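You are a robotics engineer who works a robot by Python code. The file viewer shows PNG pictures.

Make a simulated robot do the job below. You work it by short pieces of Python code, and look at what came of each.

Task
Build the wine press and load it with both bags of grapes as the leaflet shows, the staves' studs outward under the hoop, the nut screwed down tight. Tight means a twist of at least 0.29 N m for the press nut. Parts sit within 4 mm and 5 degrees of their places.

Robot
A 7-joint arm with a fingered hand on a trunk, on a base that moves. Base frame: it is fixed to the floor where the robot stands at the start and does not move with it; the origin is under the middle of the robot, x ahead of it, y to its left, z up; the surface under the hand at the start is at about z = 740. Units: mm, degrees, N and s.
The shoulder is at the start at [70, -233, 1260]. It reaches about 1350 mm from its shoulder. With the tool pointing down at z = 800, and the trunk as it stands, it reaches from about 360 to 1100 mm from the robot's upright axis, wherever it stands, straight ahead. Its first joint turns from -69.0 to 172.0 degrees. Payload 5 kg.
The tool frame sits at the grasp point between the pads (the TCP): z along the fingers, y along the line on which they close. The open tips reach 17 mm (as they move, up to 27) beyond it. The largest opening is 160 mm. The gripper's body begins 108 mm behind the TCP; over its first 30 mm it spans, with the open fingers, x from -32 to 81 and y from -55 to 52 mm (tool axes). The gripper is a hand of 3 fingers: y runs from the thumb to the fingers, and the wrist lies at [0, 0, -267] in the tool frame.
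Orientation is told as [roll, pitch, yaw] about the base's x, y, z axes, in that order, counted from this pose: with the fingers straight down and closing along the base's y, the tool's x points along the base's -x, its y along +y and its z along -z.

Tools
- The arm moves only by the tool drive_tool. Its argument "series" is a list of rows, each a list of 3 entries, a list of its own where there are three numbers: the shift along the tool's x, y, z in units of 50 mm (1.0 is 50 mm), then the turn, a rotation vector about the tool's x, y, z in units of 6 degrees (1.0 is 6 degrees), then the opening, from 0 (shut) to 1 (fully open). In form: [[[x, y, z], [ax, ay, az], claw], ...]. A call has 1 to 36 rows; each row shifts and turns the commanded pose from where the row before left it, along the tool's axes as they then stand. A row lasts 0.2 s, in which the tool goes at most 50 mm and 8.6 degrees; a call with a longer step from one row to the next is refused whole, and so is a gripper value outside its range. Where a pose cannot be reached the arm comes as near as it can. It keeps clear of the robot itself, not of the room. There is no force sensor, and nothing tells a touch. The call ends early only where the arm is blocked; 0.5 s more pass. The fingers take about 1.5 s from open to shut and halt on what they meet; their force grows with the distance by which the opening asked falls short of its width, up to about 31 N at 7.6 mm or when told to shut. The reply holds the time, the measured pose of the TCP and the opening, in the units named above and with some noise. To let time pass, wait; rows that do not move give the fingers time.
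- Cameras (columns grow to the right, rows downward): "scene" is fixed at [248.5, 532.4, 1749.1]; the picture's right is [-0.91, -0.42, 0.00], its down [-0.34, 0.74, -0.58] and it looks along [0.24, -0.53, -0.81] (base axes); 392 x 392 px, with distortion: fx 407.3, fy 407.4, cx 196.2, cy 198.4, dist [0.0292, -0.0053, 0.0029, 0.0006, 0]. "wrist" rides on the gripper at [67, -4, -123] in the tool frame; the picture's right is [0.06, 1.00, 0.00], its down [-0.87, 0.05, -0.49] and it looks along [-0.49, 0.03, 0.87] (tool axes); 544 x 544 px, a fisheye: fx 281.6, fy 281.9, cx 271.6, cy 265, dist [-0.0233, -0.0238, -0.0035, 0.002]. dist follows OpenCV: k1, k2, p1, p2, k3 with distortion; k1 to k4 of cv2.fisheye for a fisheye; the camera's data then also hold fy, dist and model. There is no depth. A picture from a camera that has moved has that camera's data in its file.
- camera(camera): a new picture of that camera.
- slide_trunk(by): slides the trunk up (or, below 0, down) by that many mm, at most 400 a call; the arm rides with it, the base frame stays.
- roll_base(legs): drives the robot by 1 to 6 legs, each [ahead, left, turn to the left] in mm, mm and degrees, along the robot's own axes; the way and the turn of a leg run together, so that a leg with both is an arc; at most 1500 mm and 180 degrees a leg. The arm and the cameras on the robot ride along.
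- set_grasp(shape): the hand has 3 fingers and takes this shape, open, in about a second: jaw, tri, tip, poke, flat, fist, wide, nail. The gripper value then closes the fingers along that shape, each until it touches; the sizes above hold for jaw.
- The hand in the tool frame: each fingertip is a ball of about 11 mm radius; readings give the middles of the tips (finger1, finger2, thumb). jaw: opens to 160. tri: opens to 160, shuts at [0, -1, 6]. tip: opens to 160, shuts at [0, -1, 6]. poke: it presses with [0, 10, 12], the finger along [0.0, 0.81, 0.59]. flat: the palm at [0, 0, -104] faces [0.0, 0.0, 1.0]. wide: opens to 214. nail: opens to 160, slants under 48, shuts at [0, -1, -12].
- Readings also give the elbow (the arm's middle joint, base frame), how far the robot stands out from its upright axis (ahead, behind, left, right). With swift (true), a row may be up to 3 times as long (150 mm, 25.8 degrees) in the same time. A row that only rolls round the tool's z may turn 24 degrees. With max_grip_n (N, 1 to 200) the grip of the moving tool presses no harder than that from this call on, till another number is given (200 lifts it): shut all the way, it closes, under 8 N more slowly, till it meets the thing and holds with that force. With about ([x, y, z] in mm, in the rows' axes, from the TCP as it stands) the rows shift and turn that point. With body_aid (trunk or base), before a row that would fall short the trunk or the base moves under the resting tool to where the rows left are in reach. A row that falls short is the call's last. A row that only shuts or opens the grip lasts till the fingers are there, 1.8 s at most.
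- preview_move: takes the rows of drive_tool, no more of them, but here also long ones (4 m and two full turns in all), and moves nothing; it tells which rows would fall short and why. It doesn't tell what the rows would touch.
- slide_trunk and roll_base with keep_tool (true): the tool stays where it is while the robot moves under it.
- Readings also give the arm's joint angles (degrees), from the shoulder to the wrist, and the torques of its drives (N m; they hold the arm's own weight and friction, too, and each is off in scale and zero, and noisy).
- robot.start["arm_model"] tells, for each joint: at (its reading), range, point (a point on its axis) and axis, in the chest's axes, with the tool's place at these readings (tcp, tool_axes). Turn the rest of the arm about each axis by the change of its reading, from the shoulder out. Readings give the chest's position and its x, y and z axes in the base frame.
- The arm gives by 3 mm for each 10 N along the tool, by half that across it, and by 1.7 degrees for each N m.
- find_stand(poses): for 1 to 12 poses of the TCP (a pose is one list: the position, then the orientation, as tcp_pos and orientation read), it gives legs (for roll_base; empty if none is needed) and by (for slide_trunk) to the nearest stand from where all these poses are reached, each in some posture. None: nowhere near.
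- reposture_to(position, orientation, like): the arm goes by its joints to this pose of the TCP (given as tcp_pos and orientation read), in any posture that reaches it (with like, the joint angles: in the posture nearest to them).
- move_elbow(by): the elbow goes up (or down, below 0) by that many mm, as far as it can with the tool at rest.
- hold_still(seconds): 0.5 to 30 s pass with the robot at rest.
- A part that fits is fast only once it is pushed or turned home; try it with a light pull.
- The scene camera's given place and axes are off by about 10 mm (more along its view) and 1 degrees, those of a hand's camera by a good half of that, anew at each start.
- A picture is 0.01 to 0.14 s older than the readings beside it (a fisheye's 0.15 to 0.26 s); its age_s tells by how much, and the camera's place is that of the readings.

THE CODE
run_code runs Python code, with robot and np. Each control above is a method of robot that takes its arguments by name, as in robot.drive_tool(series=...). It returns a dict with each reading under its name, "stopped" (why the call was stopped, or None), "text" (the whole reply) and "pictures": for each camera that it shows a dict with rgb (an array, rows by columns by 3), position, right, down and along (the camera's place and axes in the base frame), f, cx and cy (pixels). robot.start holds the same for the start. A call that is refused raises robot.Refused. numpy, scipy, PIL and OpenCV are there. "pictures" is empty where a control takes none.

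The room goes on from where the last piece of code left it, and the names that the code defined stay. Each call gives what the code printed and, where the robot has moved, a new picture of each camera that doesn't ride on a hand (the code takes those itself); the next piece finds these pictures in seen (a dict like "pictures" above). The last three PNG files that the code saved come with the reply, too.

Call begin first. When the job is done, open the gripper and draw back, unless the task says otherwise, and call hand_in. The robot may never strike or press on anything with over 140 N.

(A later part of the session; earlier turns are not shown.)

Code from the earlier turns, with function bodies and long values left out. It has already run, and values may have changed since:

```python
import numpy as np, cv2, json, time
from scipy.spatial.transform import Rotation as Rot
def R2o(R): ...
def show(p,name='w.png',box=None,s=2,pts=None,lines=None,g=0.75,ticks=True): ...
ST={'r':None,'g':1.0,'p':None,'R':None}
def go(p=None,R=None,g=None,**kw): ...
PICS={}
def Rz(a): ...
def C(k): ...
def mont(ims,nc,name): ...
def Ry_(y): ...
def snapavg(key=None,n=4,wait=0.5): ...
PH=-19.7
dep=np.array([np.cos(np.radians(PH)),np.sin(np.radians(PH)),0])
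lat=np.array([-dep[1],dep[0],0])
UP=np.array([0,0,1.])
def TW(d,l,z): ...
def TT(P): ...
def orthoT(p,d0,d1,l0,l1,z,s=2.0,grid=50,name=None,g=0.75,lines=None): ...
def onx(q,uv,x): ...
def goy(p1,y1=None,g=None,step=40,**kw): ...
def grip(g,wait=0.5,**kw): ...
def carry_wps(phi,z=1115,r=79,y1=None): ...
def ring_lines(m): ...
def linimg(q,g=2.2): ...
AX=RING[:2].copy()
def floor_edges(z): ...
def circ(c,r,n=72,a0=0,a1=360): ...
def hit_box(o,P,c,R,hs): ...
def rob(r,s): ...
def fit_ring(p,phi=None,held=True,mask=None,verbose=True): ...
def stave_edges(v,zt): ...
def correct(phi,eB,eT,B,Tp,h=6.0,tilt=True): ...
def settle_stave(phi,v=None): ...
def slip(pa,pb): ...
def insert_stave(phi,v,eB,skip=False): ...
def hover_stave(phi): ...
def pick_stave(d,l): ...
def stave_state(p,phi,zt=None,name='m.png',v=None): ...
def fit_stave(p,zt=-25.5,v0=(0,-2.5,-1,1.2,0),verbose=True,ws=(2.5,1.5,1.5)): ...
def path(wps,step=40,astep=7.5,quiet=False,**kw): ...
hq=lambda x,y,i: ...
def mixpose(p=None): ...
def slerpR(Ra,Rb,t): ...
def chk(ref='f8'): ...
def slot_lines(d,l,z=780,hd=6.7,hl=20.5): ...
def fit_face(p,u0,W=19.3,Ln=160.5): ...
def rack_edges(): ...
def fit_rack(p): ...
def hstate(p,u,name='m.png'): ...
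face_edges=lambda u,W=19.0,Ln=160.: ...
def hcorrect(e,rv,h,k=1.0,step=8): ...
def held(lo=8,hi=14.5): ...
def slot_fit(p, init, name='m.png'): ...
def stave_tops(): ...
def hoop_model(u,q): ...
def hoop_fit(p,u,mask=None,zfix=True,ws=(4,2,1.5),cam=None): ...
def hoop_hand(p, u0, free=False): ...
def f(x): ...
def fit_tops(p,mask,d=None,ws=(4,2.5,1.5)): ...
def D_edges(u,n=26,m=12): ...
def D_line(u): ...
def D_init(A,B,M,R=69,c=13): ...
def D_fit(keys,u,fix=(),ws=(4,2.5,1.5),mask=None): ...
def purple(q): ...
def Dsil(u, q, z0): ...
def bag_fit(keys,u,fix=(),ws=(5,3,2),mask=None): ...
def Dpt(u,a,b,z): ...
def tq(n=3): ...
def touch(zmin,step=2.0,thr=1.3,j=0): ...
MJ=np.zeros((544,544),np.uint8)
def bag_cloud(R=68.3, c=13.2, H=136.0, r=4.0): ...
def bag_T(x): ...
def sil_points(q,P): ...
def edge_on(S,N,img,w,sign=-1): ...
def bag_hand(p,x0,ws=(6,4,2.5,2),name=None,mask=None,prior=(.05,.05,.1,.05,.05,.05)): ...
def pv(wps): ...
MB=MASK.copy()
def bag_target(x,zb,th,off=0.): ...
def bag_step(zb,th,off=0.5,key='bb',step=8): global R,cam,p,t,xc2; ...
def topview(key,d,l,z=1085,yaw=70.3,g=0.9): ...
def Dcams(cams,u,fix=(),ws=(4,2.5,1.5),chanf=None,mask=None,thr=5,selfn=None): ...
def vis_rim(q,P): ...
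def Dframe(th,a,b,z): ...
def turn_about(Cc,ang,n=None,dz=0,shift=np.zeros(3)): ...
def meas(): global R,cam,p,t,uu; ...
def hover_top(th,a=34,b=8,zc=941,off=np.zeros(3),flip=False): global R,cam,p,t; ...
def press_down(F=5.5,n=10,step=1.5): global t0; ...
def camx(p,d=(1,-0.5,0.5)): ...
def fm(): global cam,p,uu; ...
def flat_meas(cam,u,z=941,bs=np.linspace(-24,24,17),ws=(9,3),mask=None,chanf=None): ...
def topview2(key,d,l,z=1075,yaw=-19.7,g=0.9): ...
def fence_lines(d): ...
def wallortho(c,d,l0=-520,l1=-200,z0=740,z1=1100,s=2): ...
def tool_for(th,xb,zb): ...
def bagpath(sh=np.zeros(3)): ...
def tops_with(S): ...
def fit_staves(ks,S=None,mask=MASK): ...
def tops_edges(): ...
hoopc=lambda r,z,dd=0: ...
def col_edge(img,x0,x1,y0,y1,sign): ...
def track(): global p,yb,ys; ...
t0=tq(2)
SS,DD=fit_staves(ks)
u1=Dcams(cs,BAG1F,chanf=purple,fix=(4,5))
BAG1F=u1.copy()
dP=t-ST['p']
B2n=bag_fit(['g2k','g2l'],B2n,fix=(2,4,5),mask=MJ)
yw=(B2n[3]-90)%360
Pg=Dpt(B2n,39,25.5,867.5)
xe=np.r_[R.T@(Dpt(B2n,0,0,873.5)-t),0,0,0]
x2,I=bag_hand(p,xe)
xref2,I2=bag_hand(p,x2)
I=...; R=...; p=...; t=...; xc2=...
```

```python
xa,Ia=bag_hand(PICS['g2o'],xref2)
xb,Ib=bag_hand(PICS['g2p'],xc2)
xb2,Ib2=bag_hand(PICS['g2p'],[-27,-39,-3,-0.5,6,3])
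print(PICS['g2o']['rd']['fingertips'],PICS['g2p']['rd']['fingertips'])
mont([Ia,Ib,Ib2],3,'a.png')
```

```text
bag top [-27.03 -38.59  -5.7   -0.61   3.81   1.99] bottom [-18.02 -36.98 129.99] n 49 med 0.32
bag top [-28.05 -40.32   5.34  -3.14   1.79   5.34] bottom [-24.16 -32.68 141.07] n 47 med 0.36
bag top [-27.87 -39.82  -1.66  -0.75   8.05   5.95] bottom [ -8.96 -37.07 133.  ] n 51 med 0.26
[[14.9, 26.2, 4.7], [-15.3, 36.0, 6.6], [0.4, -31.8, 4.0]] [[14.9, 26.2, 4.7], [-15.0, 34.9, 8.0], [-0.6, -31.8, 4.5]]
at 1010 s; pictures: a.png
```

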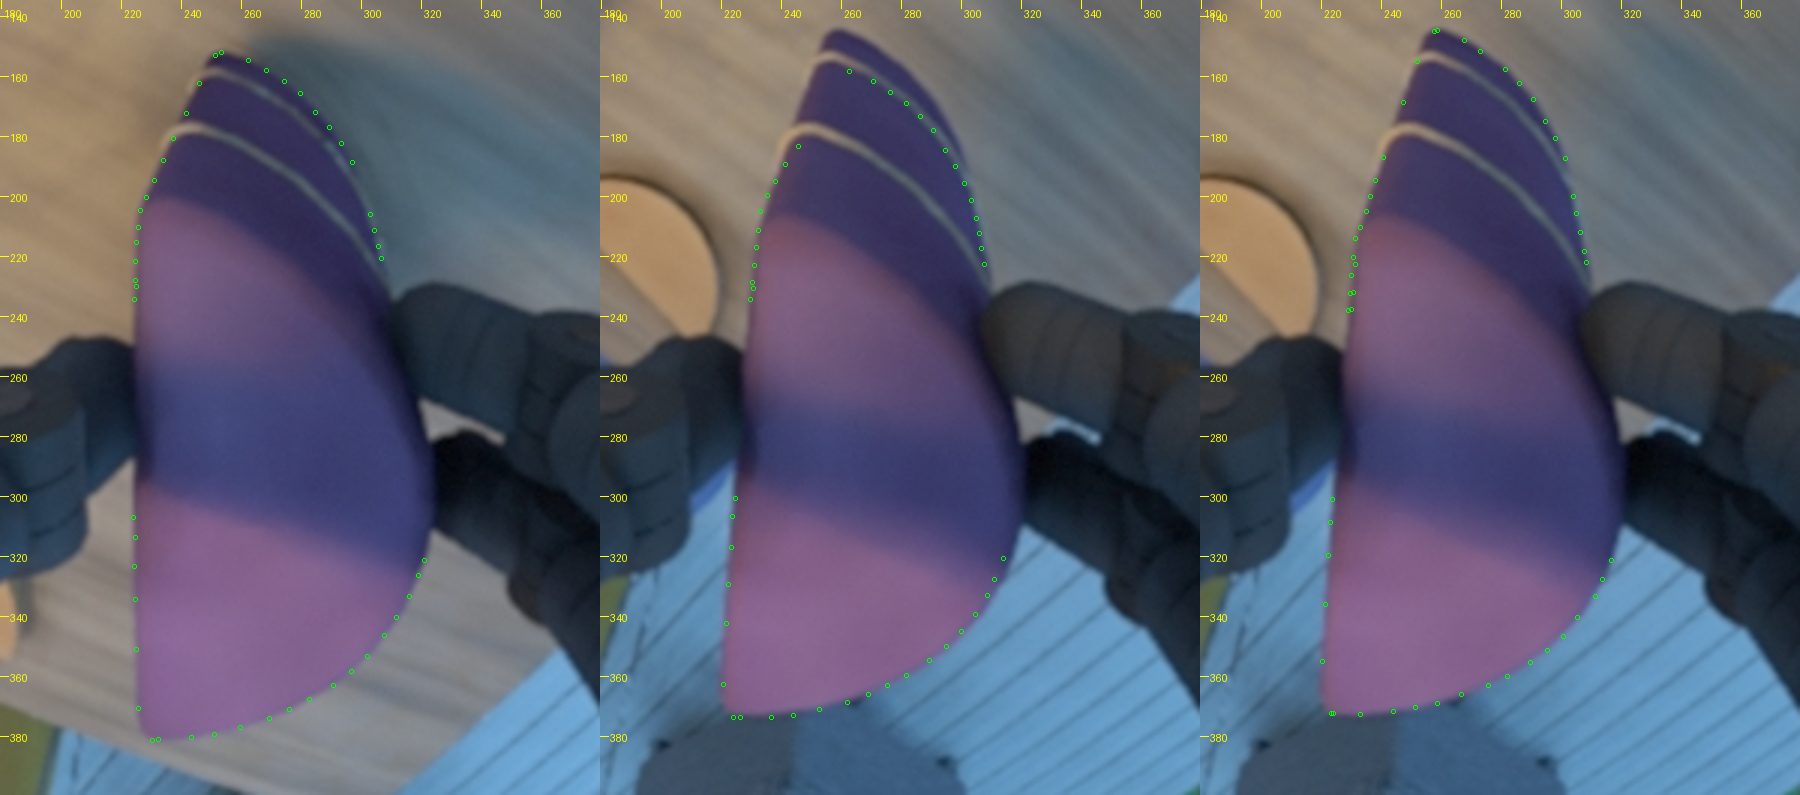

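```python
xc2=xb2.copy(); g=ST['g']
Ty=lambda a: Rot.from_rotvec([0,a,0],degrees=True).as_matrix()
W=[(TW(70,-300,1140),Ry_(195)@Ty(14),g,5),(TW(66,-200,1140),Ry_(220)@Ty(14),g,10),(TW(60,-90,1140),Ry_(243)@Ty(14),g,10),(TW(55,20,1140),Ry_(254)@Ty(14),g,10)]
print(pv([w[:3] for w in W]+[(TW(45,28,1125),Ry_(256)@Ty(-8),g),(TW(40,28,990),Ry_(256)@Ty(-8),g)]))
```

```text
every row is in reach
at 1010 s; pictures: scene
```

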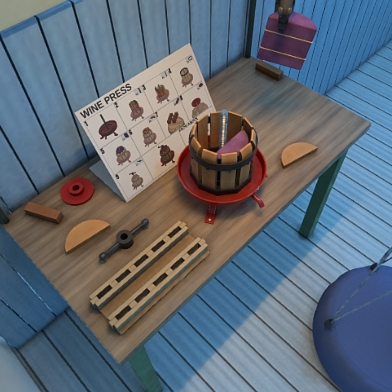

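```python
for i,w in enumerate(W):
    path([w],astep=2.5)
    p=snapavg(f'g2r{i}',1); xc2,I=bag_hand(p,xc2,ws=(4,2.5,2)); print(ST['r']['opening'])
    if xc2[2]>0.5 or ST['r']['opening']<39.5: print('STOP'); break
mont([show(p,None,s=1.5),I],2,'a.png')
```

```text
at [ 496.3 -497.9 1140.2] err [-0.59 -1.18  0.2 ] aerr [ 0.03 -0.1   0.  ] open 40.9 q [108.8, 50.4, -118.0, 124.6, -64.7, -9.7, -124.4]
bag top [-28.38 -40.17  -1.73  -1.02   6.14   5.99] bottom [-14.   -37.01 133.47] n 49 med 0.19
40.9
at [ 525.3 -403.  1139.2] err [-1.54 -1.78 -0.8 ] aerr [-0.05  0.22  0.12] open 40.9 q [106.6, 42.3, -116.0, 119.2, -60.0, -4.4, -145.9]
bag top [-27.24 -40.31  -2.24  -1.09   5.68   6.32] bottom [-13.95 -37.   133.06] n 48 med 0.18
40.9
at [ 556.5 -295.3 1139.4] err [-1.77  0.34 -0.6 ] aerr [ 0.09 -0.05  0.2 ] open 40.8 q [105.1, 32.0, -114.7, 111.0, -56.4, 2.4, -165.3]
bag top [-27.38 -40.46  -2.03  -1.31   5.51   6.55] bottom [-14.52 -36.62 133.31] n 46 med 0.14
40.8
at [ 591.1 -190.3 1140.1] err [0.46 0.09 0.1 ] aerr [-0.07  0.12 -0.18] open 40.8 q [106.3, 20.0, -117.3, 101.4, -52.0, 8.9, -171.9]
bag top [-28.3  -40.69  -1.6   -1.4    6.38   6.48] bottom [-13.39 -36.52 133.51] n 44 med 0.27
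40.5
at 1022 s; pictures: scene, a.png
```

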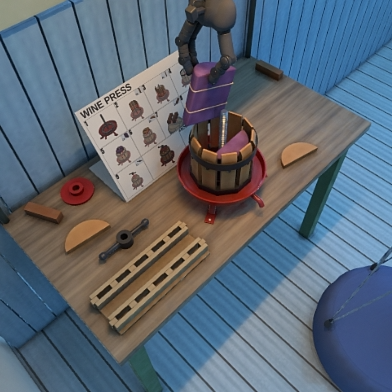

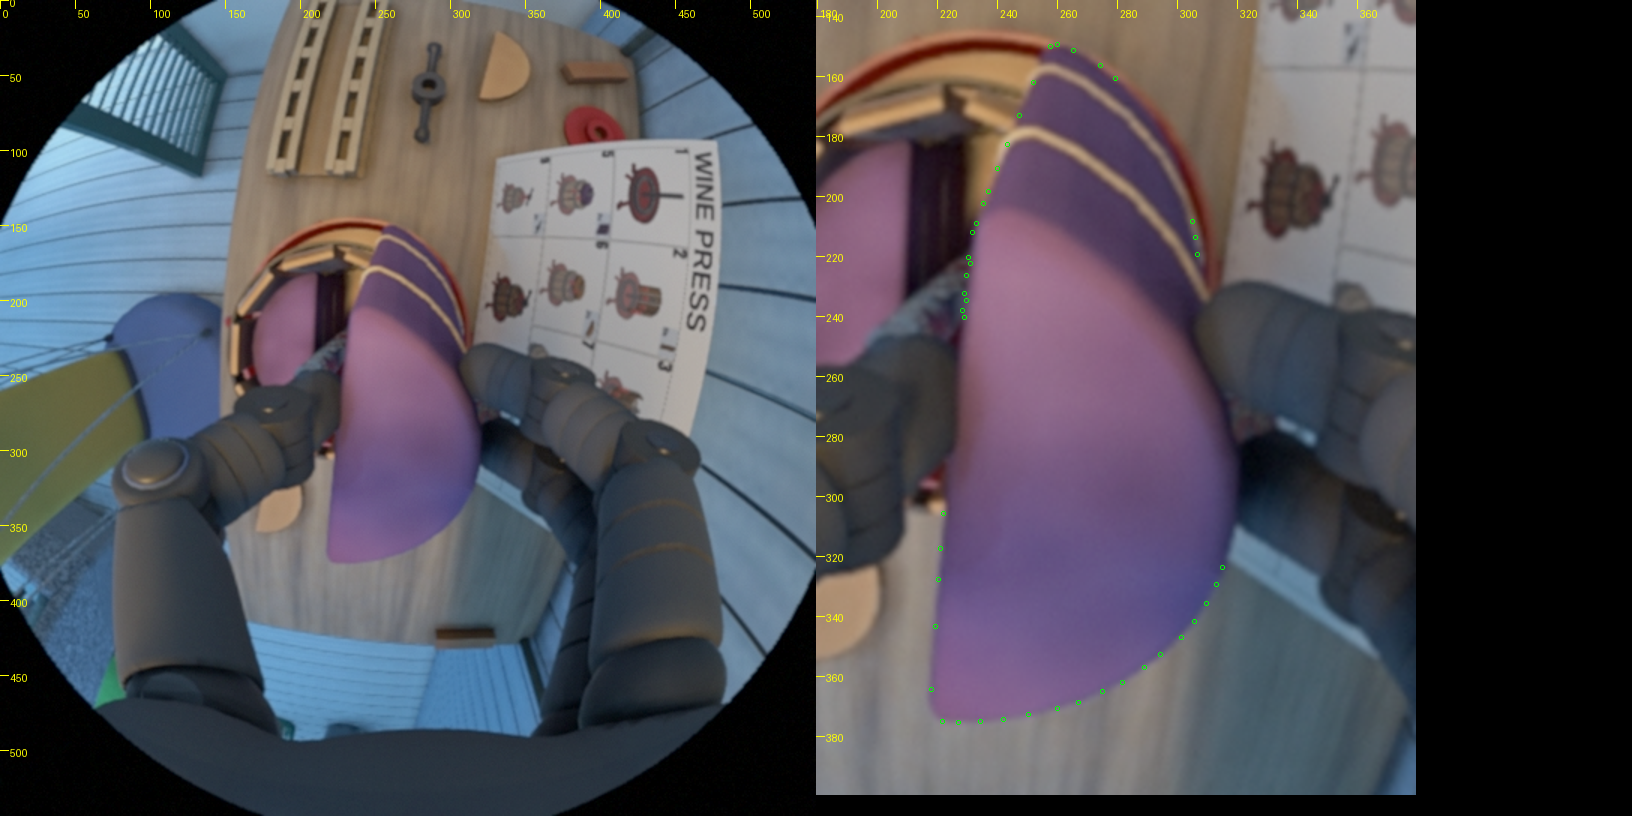

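```python
t,R,cam=fit_tops(p,MB); dP=t-ST['p']; dR=R@ST['R'].T; print(dP)
TH2=PH-1.0
xg=xc2.copy(); xg[4]+=2.0
Pt,Rt=bag_target(xg,990,TH2,off=5.0); print(TT(Pt),R2o(Rt))
Pe,Re=bag_target(xg,858,TH2,off=0)
print(pv([(Pt-dP,Rt,g),(Pe-dP,Re,g)]))
go(Pt-dP,dR.T@Rt,step=5,astep=2.5)
p=snapavg('g2s',2); xc2,I2=bag_hand(p,xg,ws=(4,2.5,2)); print(ST['r']['opening'])
t,R,cam=fit_tops(p,MB); o,Q=bag_T(xc2); print('bottom',TT(t+R@o),'top',TT(t+R@xc2[:3]),'yaw',np.degrees(np.arctan2((R@Q)[1,0],(R@Q)[0,0]))-PH)
mont([show(cam,None,box=(130,100,350,320),s=3.5,pts=tops_edges()[0]),I2],2,'a.png')
```

```text
tops d [-0.09 -0.82 -0.39] 25 0.14
[-0.18 -1.3  -1.46]
[  41.61   30.41 1119.55] [  -1.36   -7.92 -104.12]
every row is in reach
at [ 580.8 -173.8 1119. ] err [-0.93  0.97 -2.01] aerr [ 0.22  0.12 -0.05] open 40.1 q [109.8, 2.1, -125.4, 89.6, -63.5, 22.4, -171.9]
bag top [-24.98 -40.92   5.27  -4.58   3.85   6.24] bottom [-16.47 -29.6  140.53] n 35 med 0.31
39.8
tops d [-0.39 -1.27 -0.29] 44 0.13
bottom [ 11.42  -8.4  981.48] top [   2.43    0.69 1116.88] yaw -0.1872567585124827
at 1026 s; pictures: scene, a.png
```

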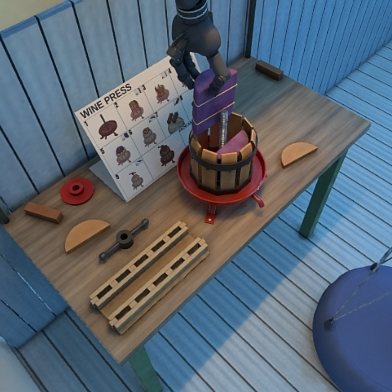

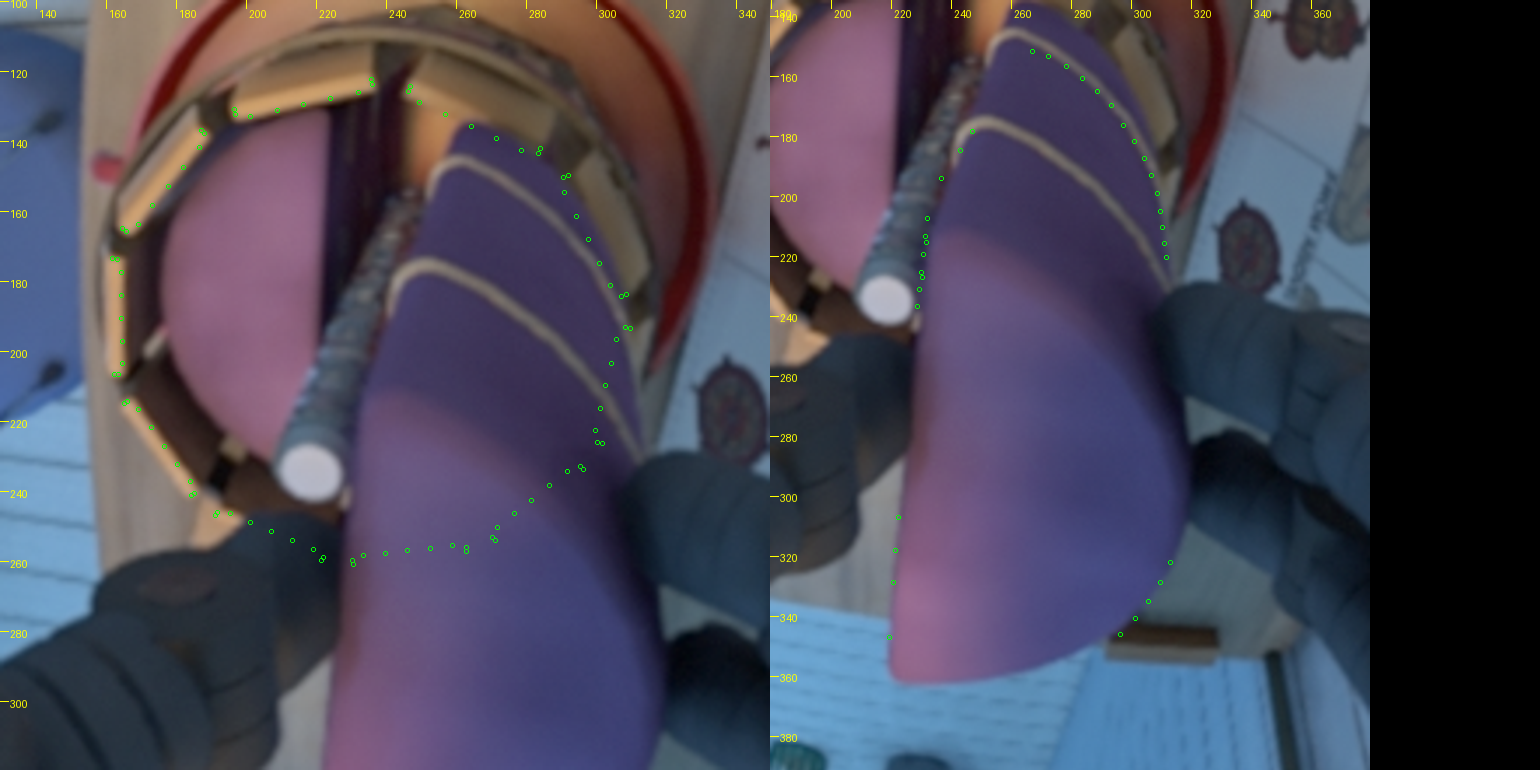

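```python
res=[]
for ty in (11,13,15,17):
    x,I=bag_hand(p,[-28,-41,1.5,-1.5,ty,6.5],ws=(4,2.5,2)); res.append((x,I))
mont([r[1] for r in res[:3]],3,'a.png')
print(p['rd']['fingertips'])
```

```text
bag top [-26.63 -40.67   2.47  -2.32  12.45   6.83] bottom [  2.28 -33.47 135.17] n 51 med 0.24
bag top [-26.36 -40.57   2.32  -2.31  12.32   6.74] bottom [  2.25 -33.44 135.09] n 53 med 0.21
bag top [-27.75 -40.72   2.7   -2.31  13.06   6.79] bottom [  2.58 -33.47 135.08] n 52 med 0.24
bag top [-26.7  -40.46   0.94  -1.44  13.42   6.69] bottom [  4.6  -35.23 133.19] n 49 med 0.31
[[15.2, 26.3, 5.6], [-15.4, 35.5, 6.3], [0.1, -31.4, 4.9]]
at 1026 s; pictures: a.png
```

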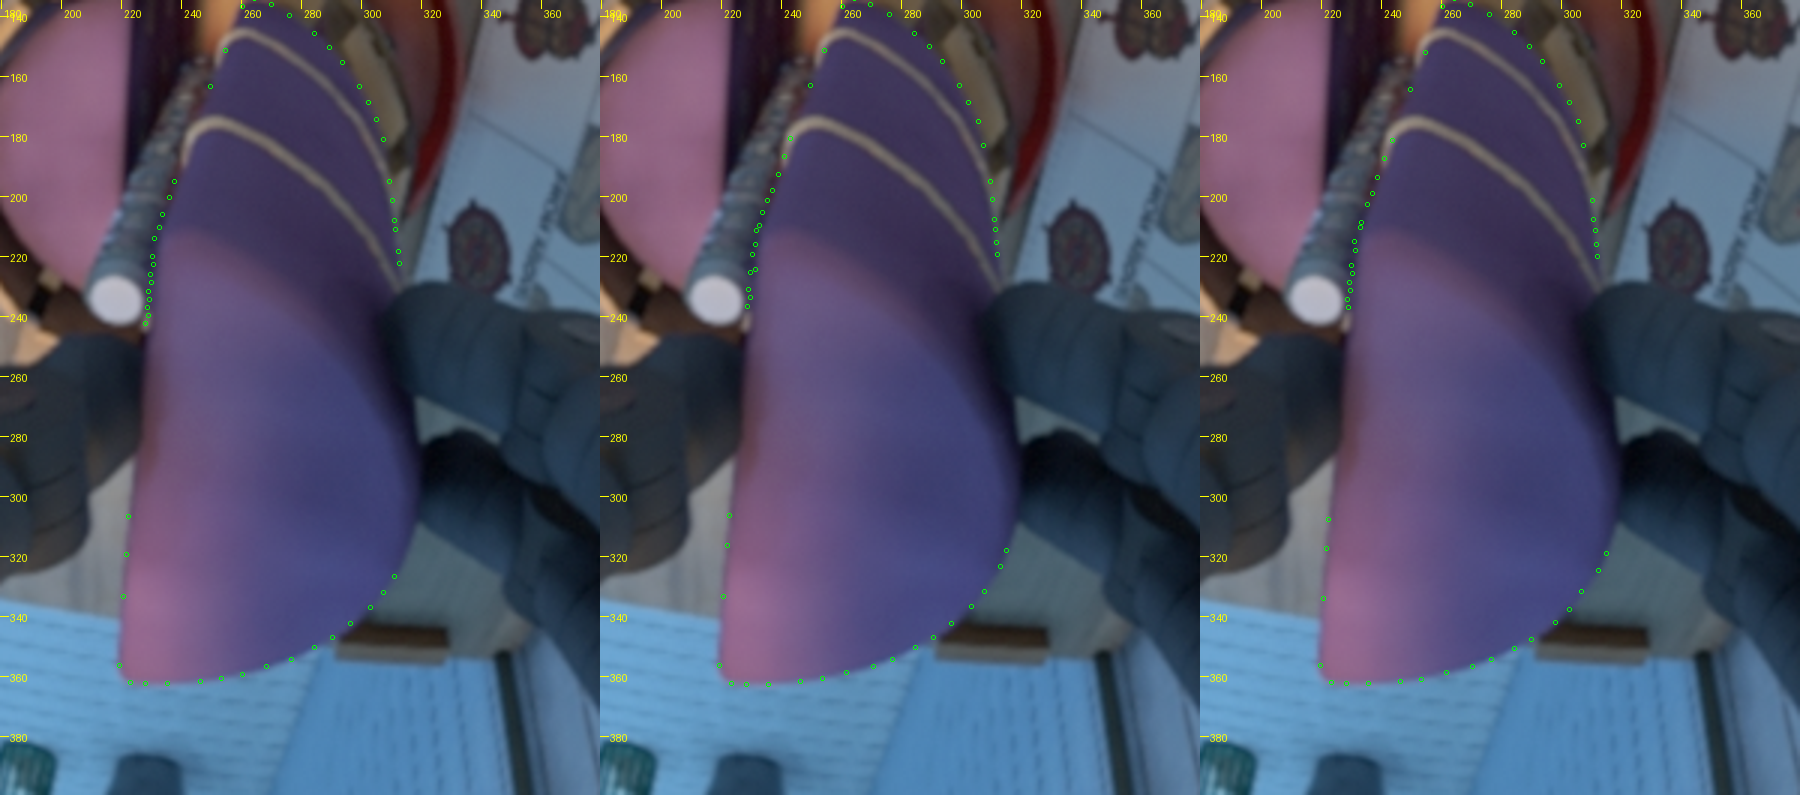

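```python
xc2=np.array([-26.8,-40.6,2.2,-2.0,12.8,6.8])
dP=t-ST['p']; dR=R@ST['R'].T
o,Q=bag_T(xc2); print('now bottom',TT(t+R@o),'top',TT(t+R@xc2[:3]))
def pose_tilt(x,zb,th,tilt,dl):
    Pt,Rt=bag_target(x,zb,th,off=0.0); o,Q=bag_T(x)
    Rr=Rt@Ty(tilt); return TW(0,dl,zb)-Rr@o,Rr
PA,RA=pose_tilt(xc2,985,TH2,2.5,-1.5); PB,RB=pose_tilt(xc2,945,TH2,2.0,-1.5)
print(TT(PA),R2o(RA),'top',TT(PA+RA@xc2[:3]))
print(pv([(PA-dP,dR.T@RA,g),(PB-dP,dR.T@RB,g)]))
```

```text
now bottom [  5.07  11.12 984.69] top [   2.97   -0.65 1120.16]
[  37.11   22.2  1116.87] [  -2.25   -9.78 -103.73] top [  -0.57   -8.4  1120.82]
every row is in reach
at 1026 s; pictures: scene
```

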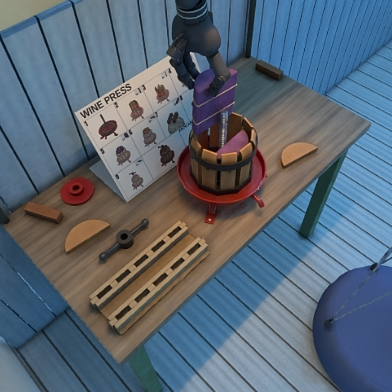

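```python
path([(PA-dP+dep*0.5,dR.T@RA,g,5),(PB-dP+dep*0.5,dR.T@RB,g,10)],astep=2)
p=snapavg('g2t',1); print(ST['r']['opening'],ST['r']['joint torques'],ST['r']['fingertips'])
t,R,cam=fit_tops(p,MB)
res=[]
for ty in (12,14,16):
    x,I=bag_hand(p,[-27,-40.6,2.5,-2,ty,6.8],ws=(4,2.5,2)); res.append((x,I))
    o,Q=bag_T(x); print('bottom',TT(t+R@o),'top',TT(t+R@x[:3]),'yaw',np.degrees(np.arctan2((R@Q)[1,0],(R@Q)[0,0]))-PH)
mont([show(cam,None,box=(130,80,350,300),s=3.5,pts=tops_edges()[0]),res[1][1]],2,'a.png')
```

```text
at [ 574.9 -180.9 1078.3] err [-1.54 -0.97 -1.66] aerr [ 0.    0.12 -0.18] open 39.8 q [107.8, -0.1, -128.5, 87.9, -62.6, 22.8, -171.8]
39.8 [40.58, 3.95, 20.09, -2.79, -1.86, 0.69, -0.53] [[15.2, 26.3, 5.6], [-15.4, 35.5, 6.3], [0.1, -31.4, 4.9]]
tops d [-0.72 -0.77 -0.41] 53 0.1
bag top [-28.08 -41.13   5.95  -2.99  13.75   7.08] bottom [  3.72 -32.12 137.88] n 49 med 0.37
bottom [  1.84  -2.32 942.04] top [  -1.22  -10.12 1077.79] yaw -1.4585258309686004
bag top [-26.47 -40.7    3.07  -2.03  14.91   7.19] bottom [  8.12 -33.75 134.41] n 52 med 0.38
bottom [ -0.15   2.47 944.72] top [  -0.9    -7.98 1080.31] yaw -1.6549614814755031
bag top [-26.67 -40.71   3.01  -1.97  15.08   7.22] bottom [  8.32 -33.87 134.25] n 51 med 0.32
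bottom [ -0.29   2.68 944.85] top [  -0.89   -8.16 1080.41] yaw -1.6873120530062842
at 1029 s; pictures: scene, a.png
```

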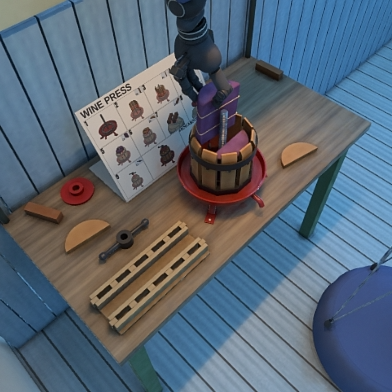

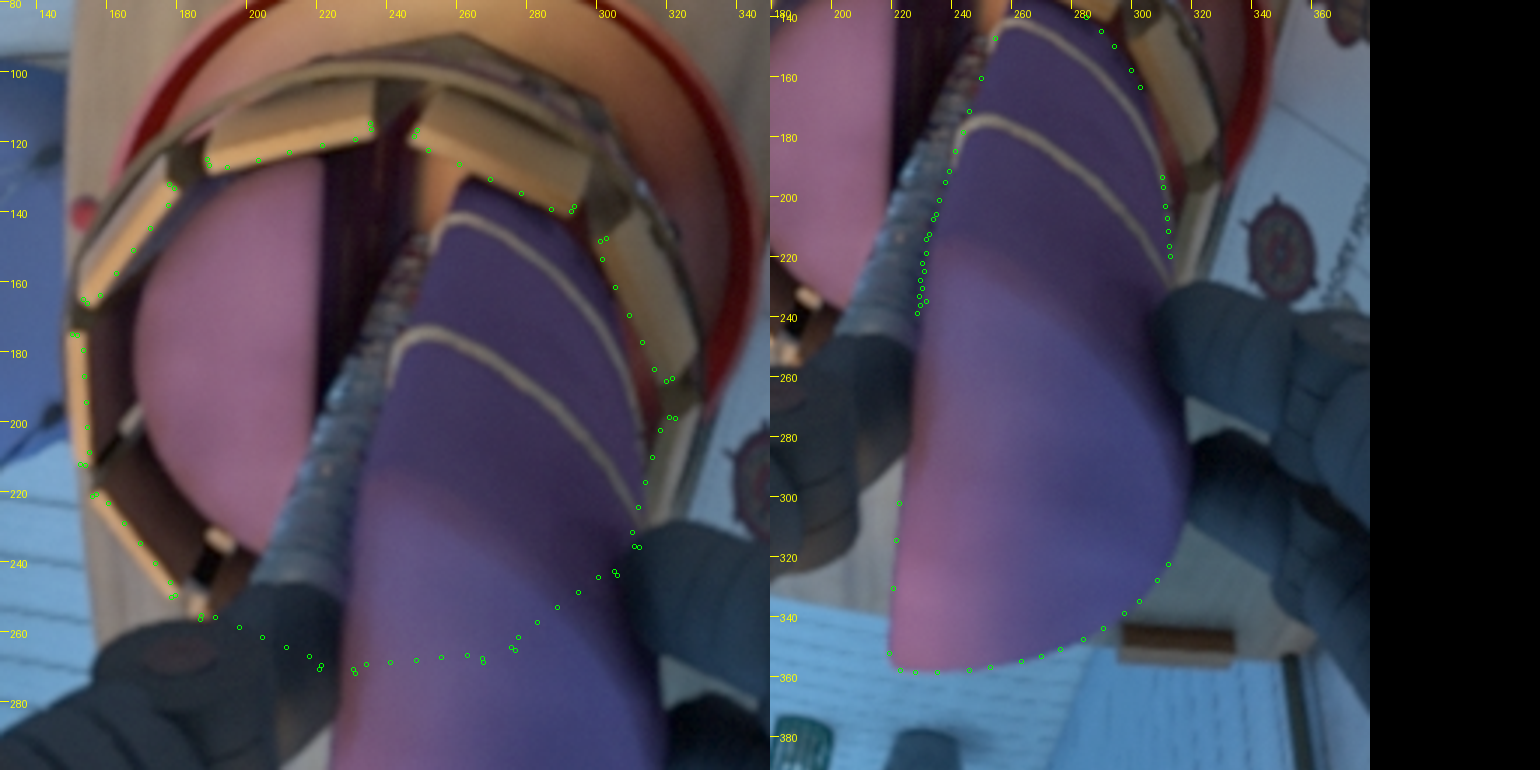

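```python
xc2=np.array([-26.6,-40.7,3.0,-2.0,15.0,7.2]); dP=t-ST['p']; dR=R@ST['R'].T
PA,RA=pose_tilt(xc2,920,TH2,1.5,3.0); PB=PA.copy(); PB[2]=994
PA=PA+dep*0.5; PB=PB+dep*0.5
print(TT(PA),R2o(RA),'top',TT(PA+RA@xc2[:3]))
for q in ST['r']['fingertips']: print(TT(PB+RA@np.array(q)))
ok=pv([(PA-dP,dR.T@RA,g),(PB-dP,dR.T@RA,g)]); print(ok)
if ok.startswith('every') and TT(PB+RA@np.array(ST['r']['fingertips'][2]))[1]>23.5:
    path([(PA-dP,dR.T@RA,g,8),(PB-dP,dR.T@RA,g,10)],astep=2)
    p=snapavg('g2u',1); print(ST['r']['opening'],ST['r']['joint torques'],ST['r']['fingertips'])
    t,R,cam=fit_tops(p,MB); x,I=bag_hand(p,xc2,ws=(4,2.5,2),prior=(.05,.05,.1,.5,.3,.05))
    o,Q=bag_T(x); print('TCP',TT(t),'bottom',TT(t+R@o),'top',TT(t+R@x[:3]),'yaw',np.degrees(np.arctan2((R@Q)[1,0],(R@Q)[0,0]))-PH)
    mont([show(cam,None,box=(90,60,390,400),s=2.4,pts=tops_edges()[0]),I],2,'a.png')
```

```text
[  37.3    29.1  1051.18] [  -2.45  -12.96 -103.21] top [  -0.26   -1.54 1055.92]
[ 61.67  45.27 984.04]
[ 74.17  16.43 989.84]
[  6.    24.84 990.52]
every row is in reach
at [ 577.1 -174.   995.2] err [-1.89 -0.36 -1.77] aerr [-0.01 -0.29  0.33] open 40.3 q [103.3, -5.6, -135.1, 82.3, -58.3, 22.8, -171.9]
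39.9 [41.01, 2.8, 17.59, -3.21, -1.95, 0.6, -0.49] [[15.5, 26.5, 6.4], [-14.6, 34.0, 7.1], [0.0, -32.1, 4.6]]
tops d [ 0.37 -0.64  0.17] 23 0.2
bag top [-27.24 -41.45   4.11  -3.13  16.12   7.94] bottom [  9.86 -31.53 134.57] n 35 med 0.25
TCP [ 38.7   29.92 994.89] bottom [  4.66   5.64 862.78] top [  0.66  -1.99 998.51] yaw -1.2342969377179962
at 1032 s; pictures: scene, a.png
```

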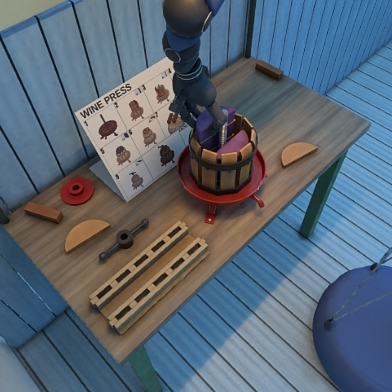

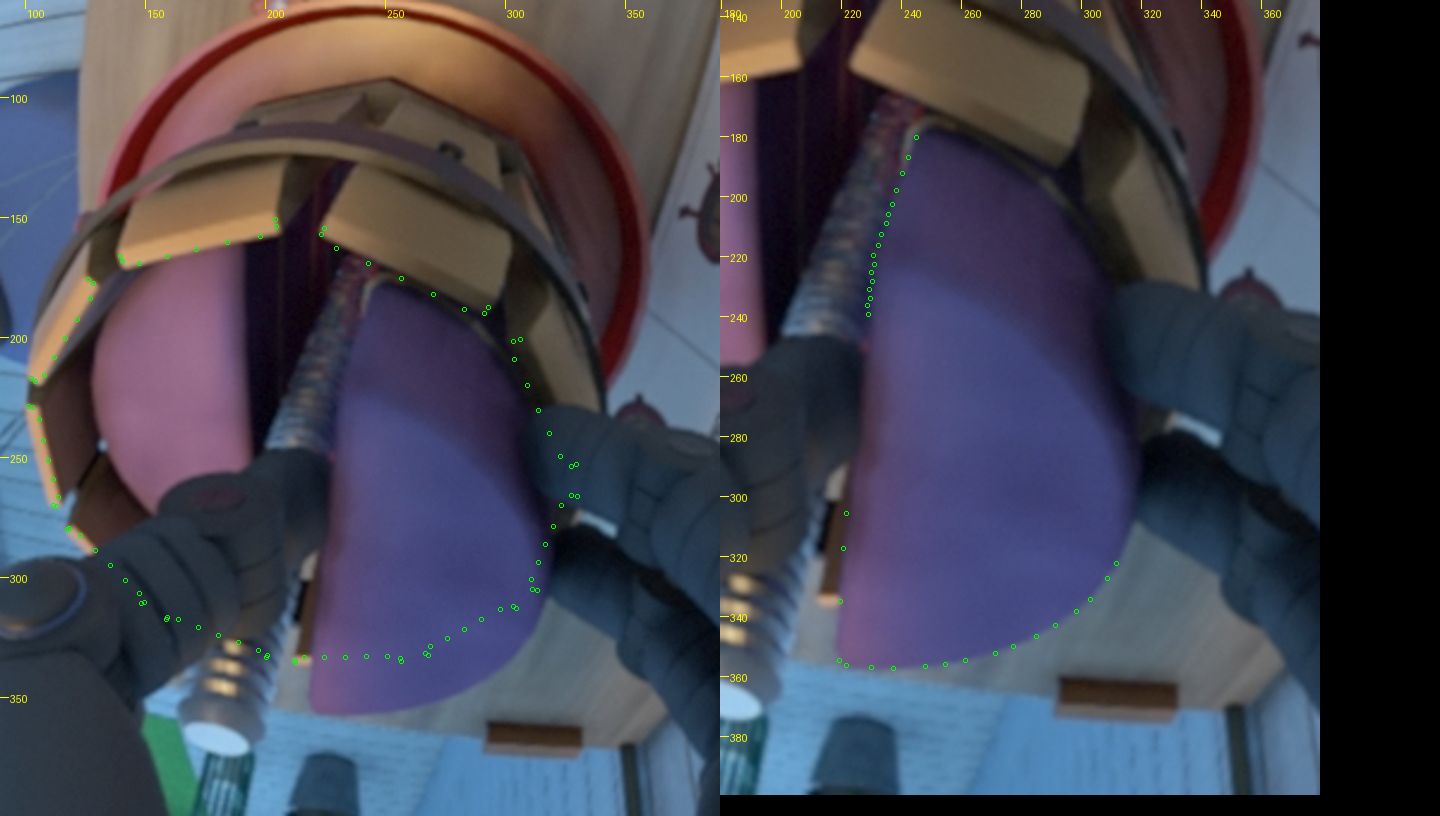

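```python
xc2=np.array([-27.0,-41.0,3.7,-2.5,15.8,7.7]); dP=t-ST['p']; dR=R@ST['R'].T
PA,RA=pose_tilt(xc2,862,PH-2.5,-0.3,-0.5); PA[2]=994.0
print(TT(PA),R2o(RA),'top',TT(PA+RA@xc2[:3]))
for q in ST['r']['fingertips']: print(TT(PA+RA@np.array(q)))
path([(PA-dP,dR.T@RA,g,1.0)],astep=1.0)
grip(68/160)
p=snapavg('g2v',2); t,R,cam=fit_tops(p,MB)
show(cam,'a.png',box=(90,60,420,400),s=2.6,pts=tops_edges()[0],lines=[D_line(np.array([AX[0],AX[1],943.7,PH,68.3,13.2]))])
```

```text
[ 37.11  29.58 994.  ] [  -3.11  -15.51 -104.02] top [ -1.21  -0.77 999.8 ]
[ 61.83  44.94 982.31]
[ 72.14  16.53 989.29]
[  5.05  25.63 991.25]
at [ 577.8 -174.5  995.4] err [ 0.41 -1.08 -0.68] aerr [0.35 0.12 0.21] open 39.5 q [102.8, -7.2, -135.8, 79.9, -60.4, 25.9, -172.0]
open 68.6 [[15.2, 44.2, 5.6], [-14.9, 45.3, 6.6], [-0.1, -46.7, 4.9]] None
tops d [ 0.18 -1.29  0.67] 17 0.21
at 1035 s; pictures: scene, a.png
```

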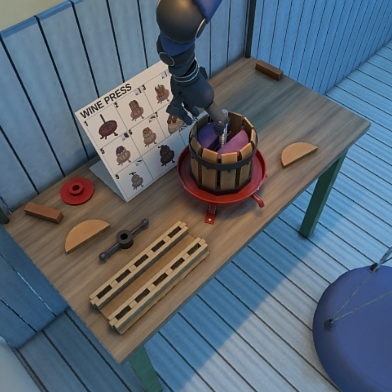

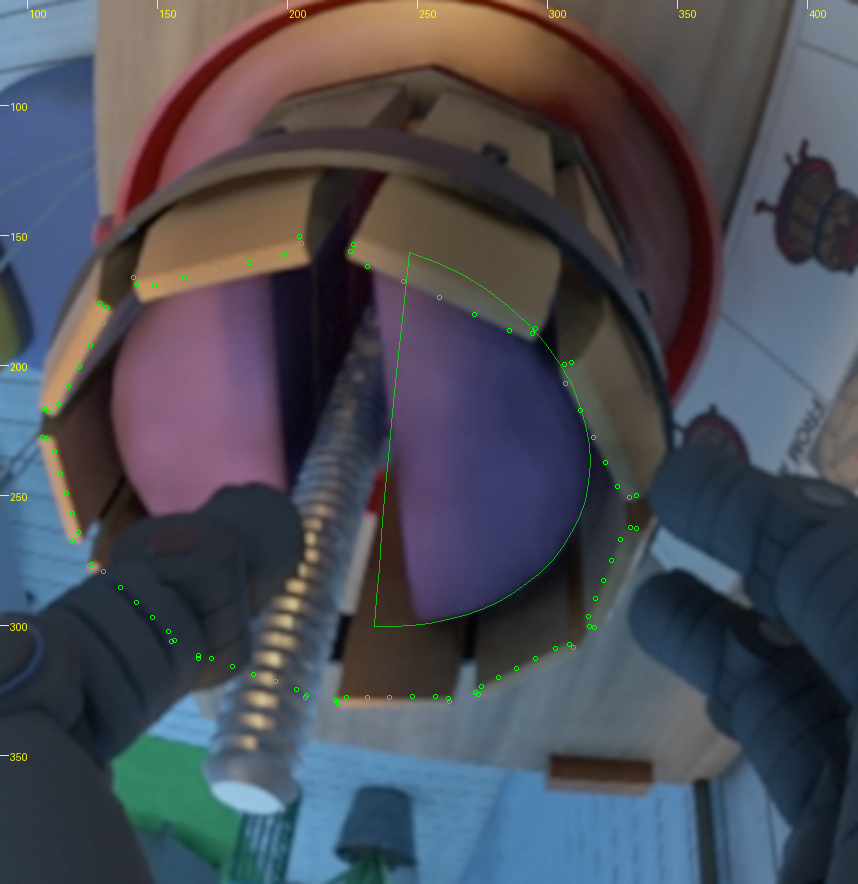

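```python
go(ST['p']+lat*4+UP*6,step=4)
go(ST['p']+UP*100,step=20)
go(TW(0,-70,1100),Ry_(250.3),g=0.9); ST['yaw']=250.3
ks=[]
for i,(d,l,z) in enumerate([(0,-70,1100),(30,-20,1085),(-25,-30,1085)]):
    goy(TW(d,l,z),250.3,quiet=True); snapavg(f'k{i}',3); ks.append(f'k{i}')
SS,DD=fit_staves(ks,SS)
cs=[camx(PICS[k],d) for k,d in zip(ks,DD)]
u1=Dcams(cs,BAG1F,chanf=purple,fix=(4,5))
u2=Dcams(cs,np.array([AX[0],AX[1],943.7,PH+12,68.3,13.2]),chanf=purple,fix=(4,5),ws=(5,3,2))
mont([orthoT(c,-100,100,-100,100,943,s=3.2,grid=20,lines=[[TT(q) for q in D_line(u)] for u in (u1,u2)]) for c in cs],3,'a.png')
```

```text
at [ 578.7 -170.2 1001.3] err [-0.04 -0.54 -0.78] aerr [0.16 0.17 0.31] open 68.6 q [103.1, -7.6, -135.7, 79.4, -60.8, 26.5, -172.2]
at [ 577.1 -170.5 1100.3] err [-1.64 -0.84 -1.78] aerr [0.04 0.1  0.34] open 68.6 q [110.9, -6.3, -133.2, 83.6, -63.0, 31.4, -172.2]
at [ 508.  -258.5 1096.7] err [-0.52 -1.92 -3.3 ] aerr [-0.03 -0.09  0.1 ] open 140.5 q [113.5, 13.9, -130.6, 109.5, -50.8, 10.6, -159.7]
az [72, 36, 0, -36, -72, -108, -144, -180, 144, 108]
dr [-0.3 -0.6 -0.6 -0.9 -0.1  0.  -1.  -0.7 -0.2 -2.6]
dt [-0.   0.3  0.3  0.3 -0.1 -0.4 -0.7 -0.6  0.2 -0.3]
[[ 1.5  0.8 -1.5]
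 [-0.1  0.  -1. ]
 [ 2.1  0.3 -1.4]] 0.09
D [ -2.01   1.84 943.63] th 3.16 R,c [68.3  13.19] med 0.31 [38, 30, 36]
D [  0.94  -0.07 941.53] th 10.04 R,c [68.3 13.2] med 0.35 [35, 37, 31]
at 1044 s; pictures: scene, a.png
```

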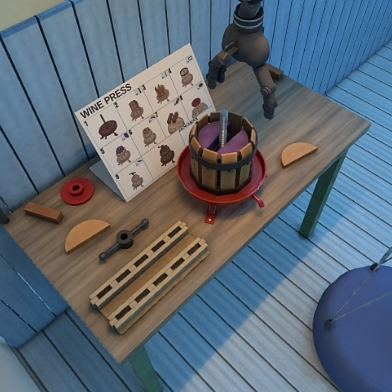

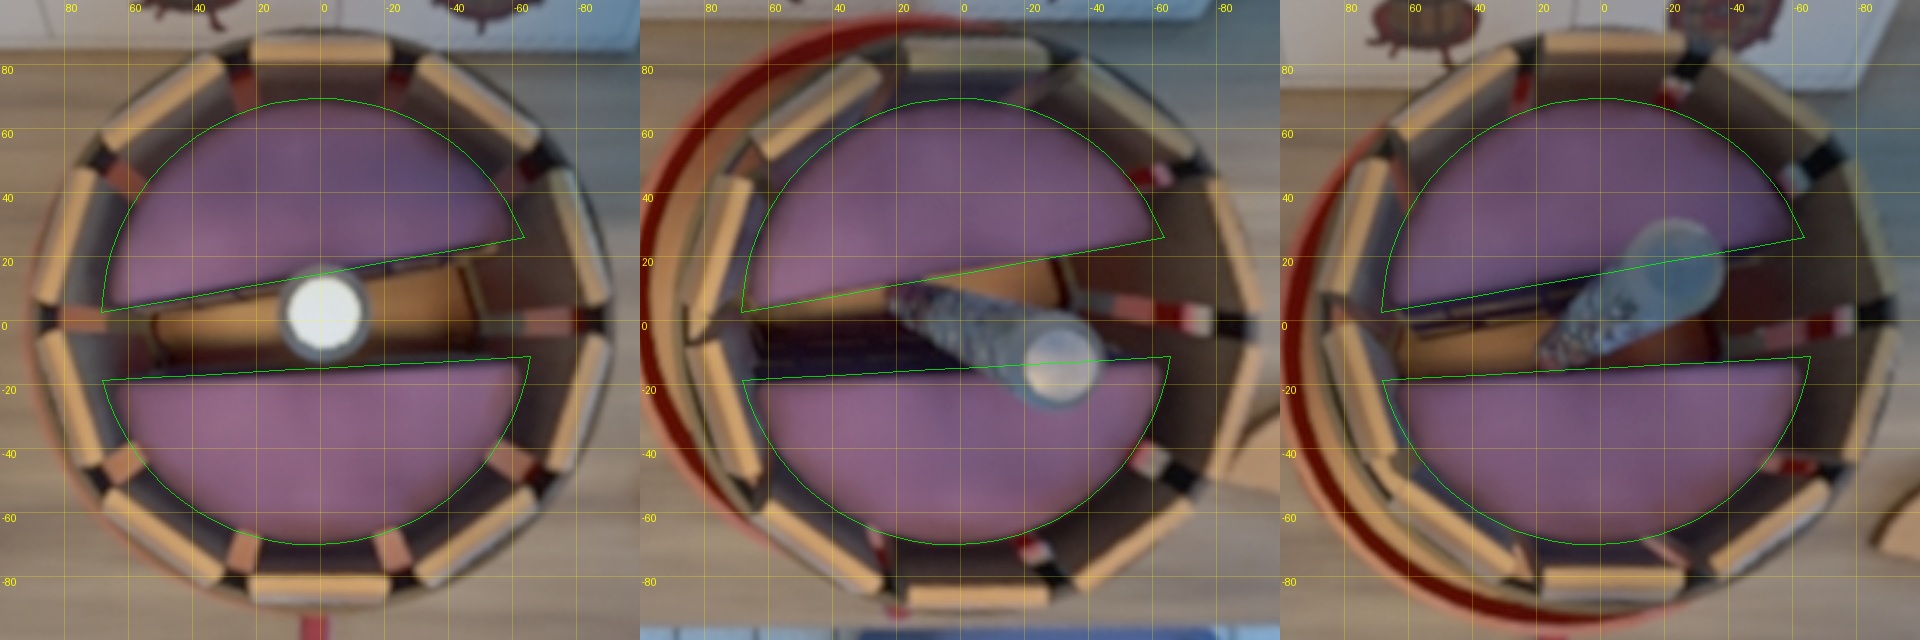

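```python
BAG1F=u1.copy(); BAG2F=u2.copy()
def hover_top(th,a=34,b=8,zc=941,off=np.zeros(3),op=48):
    global t,R,cam,p
    yw=(th-180+85)%360-85
    goy(Dframe(th,a,b,1085)+off,yw,g=op/160,quiet=True)
    go(Dframe(th,a,b,1000)+off,Rot.from_rotvec(ST['R']@[-1.2,0,0],degrees=True).as_matrix()@ST['R'],step=20,quiet=True)
    p=snapavg('rb0',2); t,R,cam=fit_tops(p,MJ)
    go(Dframe(th,a,b,990)+off-(t-ST['p']),step=10,quiet=True)
    go(ST['p']-UP*(990-zc-24),step=10,quiet=True)
    p=snapavg('rb1',2); t,R,cam=fit_tops(p,MJ)
    for q in ST['r']['fingertips']: print(Rz(-th)@(t+R@np.array(q)-[AX[0],AX[1],0]))
th=u2[3]
hover_top(th,a=34.5,b=7)
show(cam,'a.png',box=(90,100,450,460),s=2.4,pts=tops_edges()[0],lines=[D_line(u2)])
```

```text
tops d [-0.36 -0.18  0.91] 43 0.14
tops d [ 0.76 -0.46  1.66] 28 0.24
[ 50.67 -25.44 961.03]
[ 20.57 -26.66 960.97]
[ 34.99  43.69 960.23]
at 1051 s; pictures: scene, a.png
```

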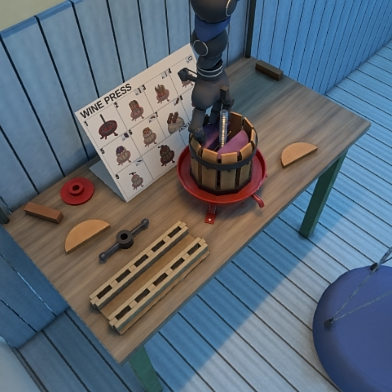

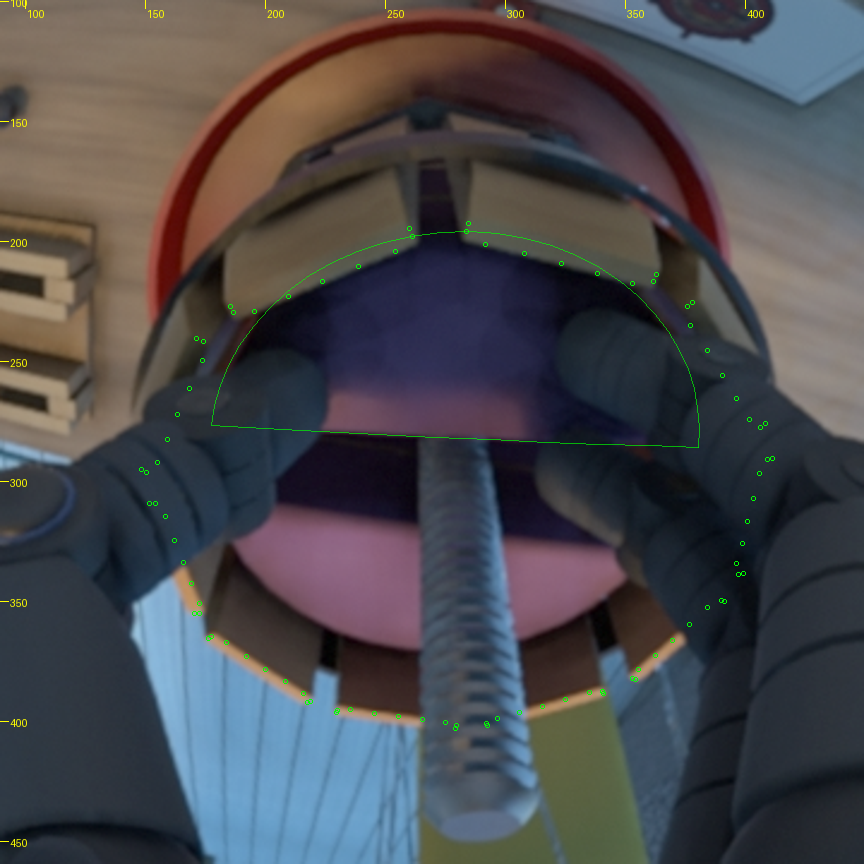

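```python
def press_depth(extra=4.0,n=10):
    global t0
    t0=tq(2)
    for i in range(n):
        go(ST['p']-UP*1.5,quiet=True); dt=tq(1)-t0
        if dt[2]<-1.0 or dt[0]<-1.2: break
    z1=ST['p'][2]; d1=dt.round(2)
    go(ST['p']-UP*(extra-1),quiet=True); dt=tq(1)-t0
    print('contact',z1.round(1),d1,'->',dt.round(2))
def wiggle(th,seq,da=0.):
    # seq: list of (b offset, twist increment)
    Cc=np.array([*AX[:2],0])-np.r_[(t-ST0)[:2],0]; P0=ST['p'].copy(); R0=ST['R'].copy(); ang=0; b0=0; ea=Rz(th)@[1,0,0]; eb=Rz(th)@[0,1,0]; N=len(seq)
    for j,(b,dang) in enumerate(seq):
        n=max(2,int(abs(b-b0)/2.5)); w=[]
        for k in range(1,n+1):
            Q=Rz(ang+dang*k/n); w.append((Cc+Q@(P0-Cc)+eb*(b0+(b-b0)*k/n)+ea*da*(j+k/n)/N,Q@R0,ST['g'],50))
        path(w,quiet=True); ang+=dang; b0=b; ST['yaw']+=dang
        print(b,ang,(np.array(ST['r']['joint torques'])-t0).round(2))
ST0=ST['p'].copy()
go(ST['p']+Rz(th)@[-1.5,2,0],quiet=True)
press_depth(4.5)
wiggle(th,[(-6,-3),(8,-3),(-4,-3),(3,-2)])
p=snapavg('rb2',2); I0=show(camx(p,(0,0,0)),None,box=(90,100,450,460),s=1.8,lines=[D_line(u2)])
go(ST['p']+UP*10,step=3,quiet=True); go(ST['p']+UP*120,step=25,quiet=True)
def survey(yaw=160.3,offs=((-70,0,1100),(-20,-25,1085),(-20,25,1085)),guess=None,z=943,chanf=None):
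    global SS,u1,u2,cs
    ks=[]
    for i,(x,y,zz) in enumerate(offs):
        P=np.array([AX[0],AX[1],0])+Ry_(yaw)@[x,y,0]; P[2]=zz
        goy(P,yaw,g=0.9,quiet=True); snapavg(f'k{i}',3,wait=0.8); ks.append(f'k{i}')
    SS,DD=fit_staves(ks,SS); cs=[camx(PICS[k],d) for k,d in zip(ks,DD)]
    u1=Dcams(cs,u1,chanf=chanf or purple,fix=(4,5),ws=(6,4,2.5,2)); u2=Dcams(cs,u2 if guess is None else guess,chanf=chanf or purple,fix=(4,5),ws=(6,4,2.5,2))
    return [orthoT(c,-100,100,-100,100,z,s=3.2,grid=20,lines=[[TT(q) for q in D_line(u)] for u in (u1,u2)]) for c in cs]
gs=u2.copy(); gs[3]-=4
ims=survey(guess=gs)
mont([I0]+ims[:2],3,'a.png')
```

```text
contact 959.9 [-1.23  0.24 -1.8   0.49 -0.21 -0.01 -0.01] -> [-4.39  0.18 -5.41  0.69 -0.5  -0.09 -0.03]
-6 -3 [-4.84  2.09 -9.09 -0.23 -2.36 -0.28  0.02]
8 -6 [-3.   -1.   -2.65  0.14  1.09 -0.13  0.05]
-4 -9 [-3.91  0.72 -6.96 -0.36 -1.98 -0.2   0.1 ]
3 -11 [-3.58  0.15 -5.44  0.14 -1.34 -0.04  0.03]
az [72, 36, 0, -36, -72, -108, -144, -180, 144, 108]
dr [-0.4 -0.3  0.   0.2 -0.3 -0.4 -1.1 -1.4 -0.9 -0.8]
dt [-0.5 -0.3  0.  -0.   0.4  0.6 -0.1 -0.4 -0.4 -0.8]
[[ 1.7 -0.5 -1.3]
 [ 0.7 -1.1 -1.3]
 [ 0.4 -0.1 -1.3]] 0.1
D [ -1.17   1.46 943.96] th 3.04 R,c [68.3  13.19] med 0.37 [34, 31, 31]
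D [  0.18   2.25 940.35] th 4.59 R,c [68.3 13.2] med 0.33 [37, 37, 35]
at 1072 s; pictures: scene, a.png
```

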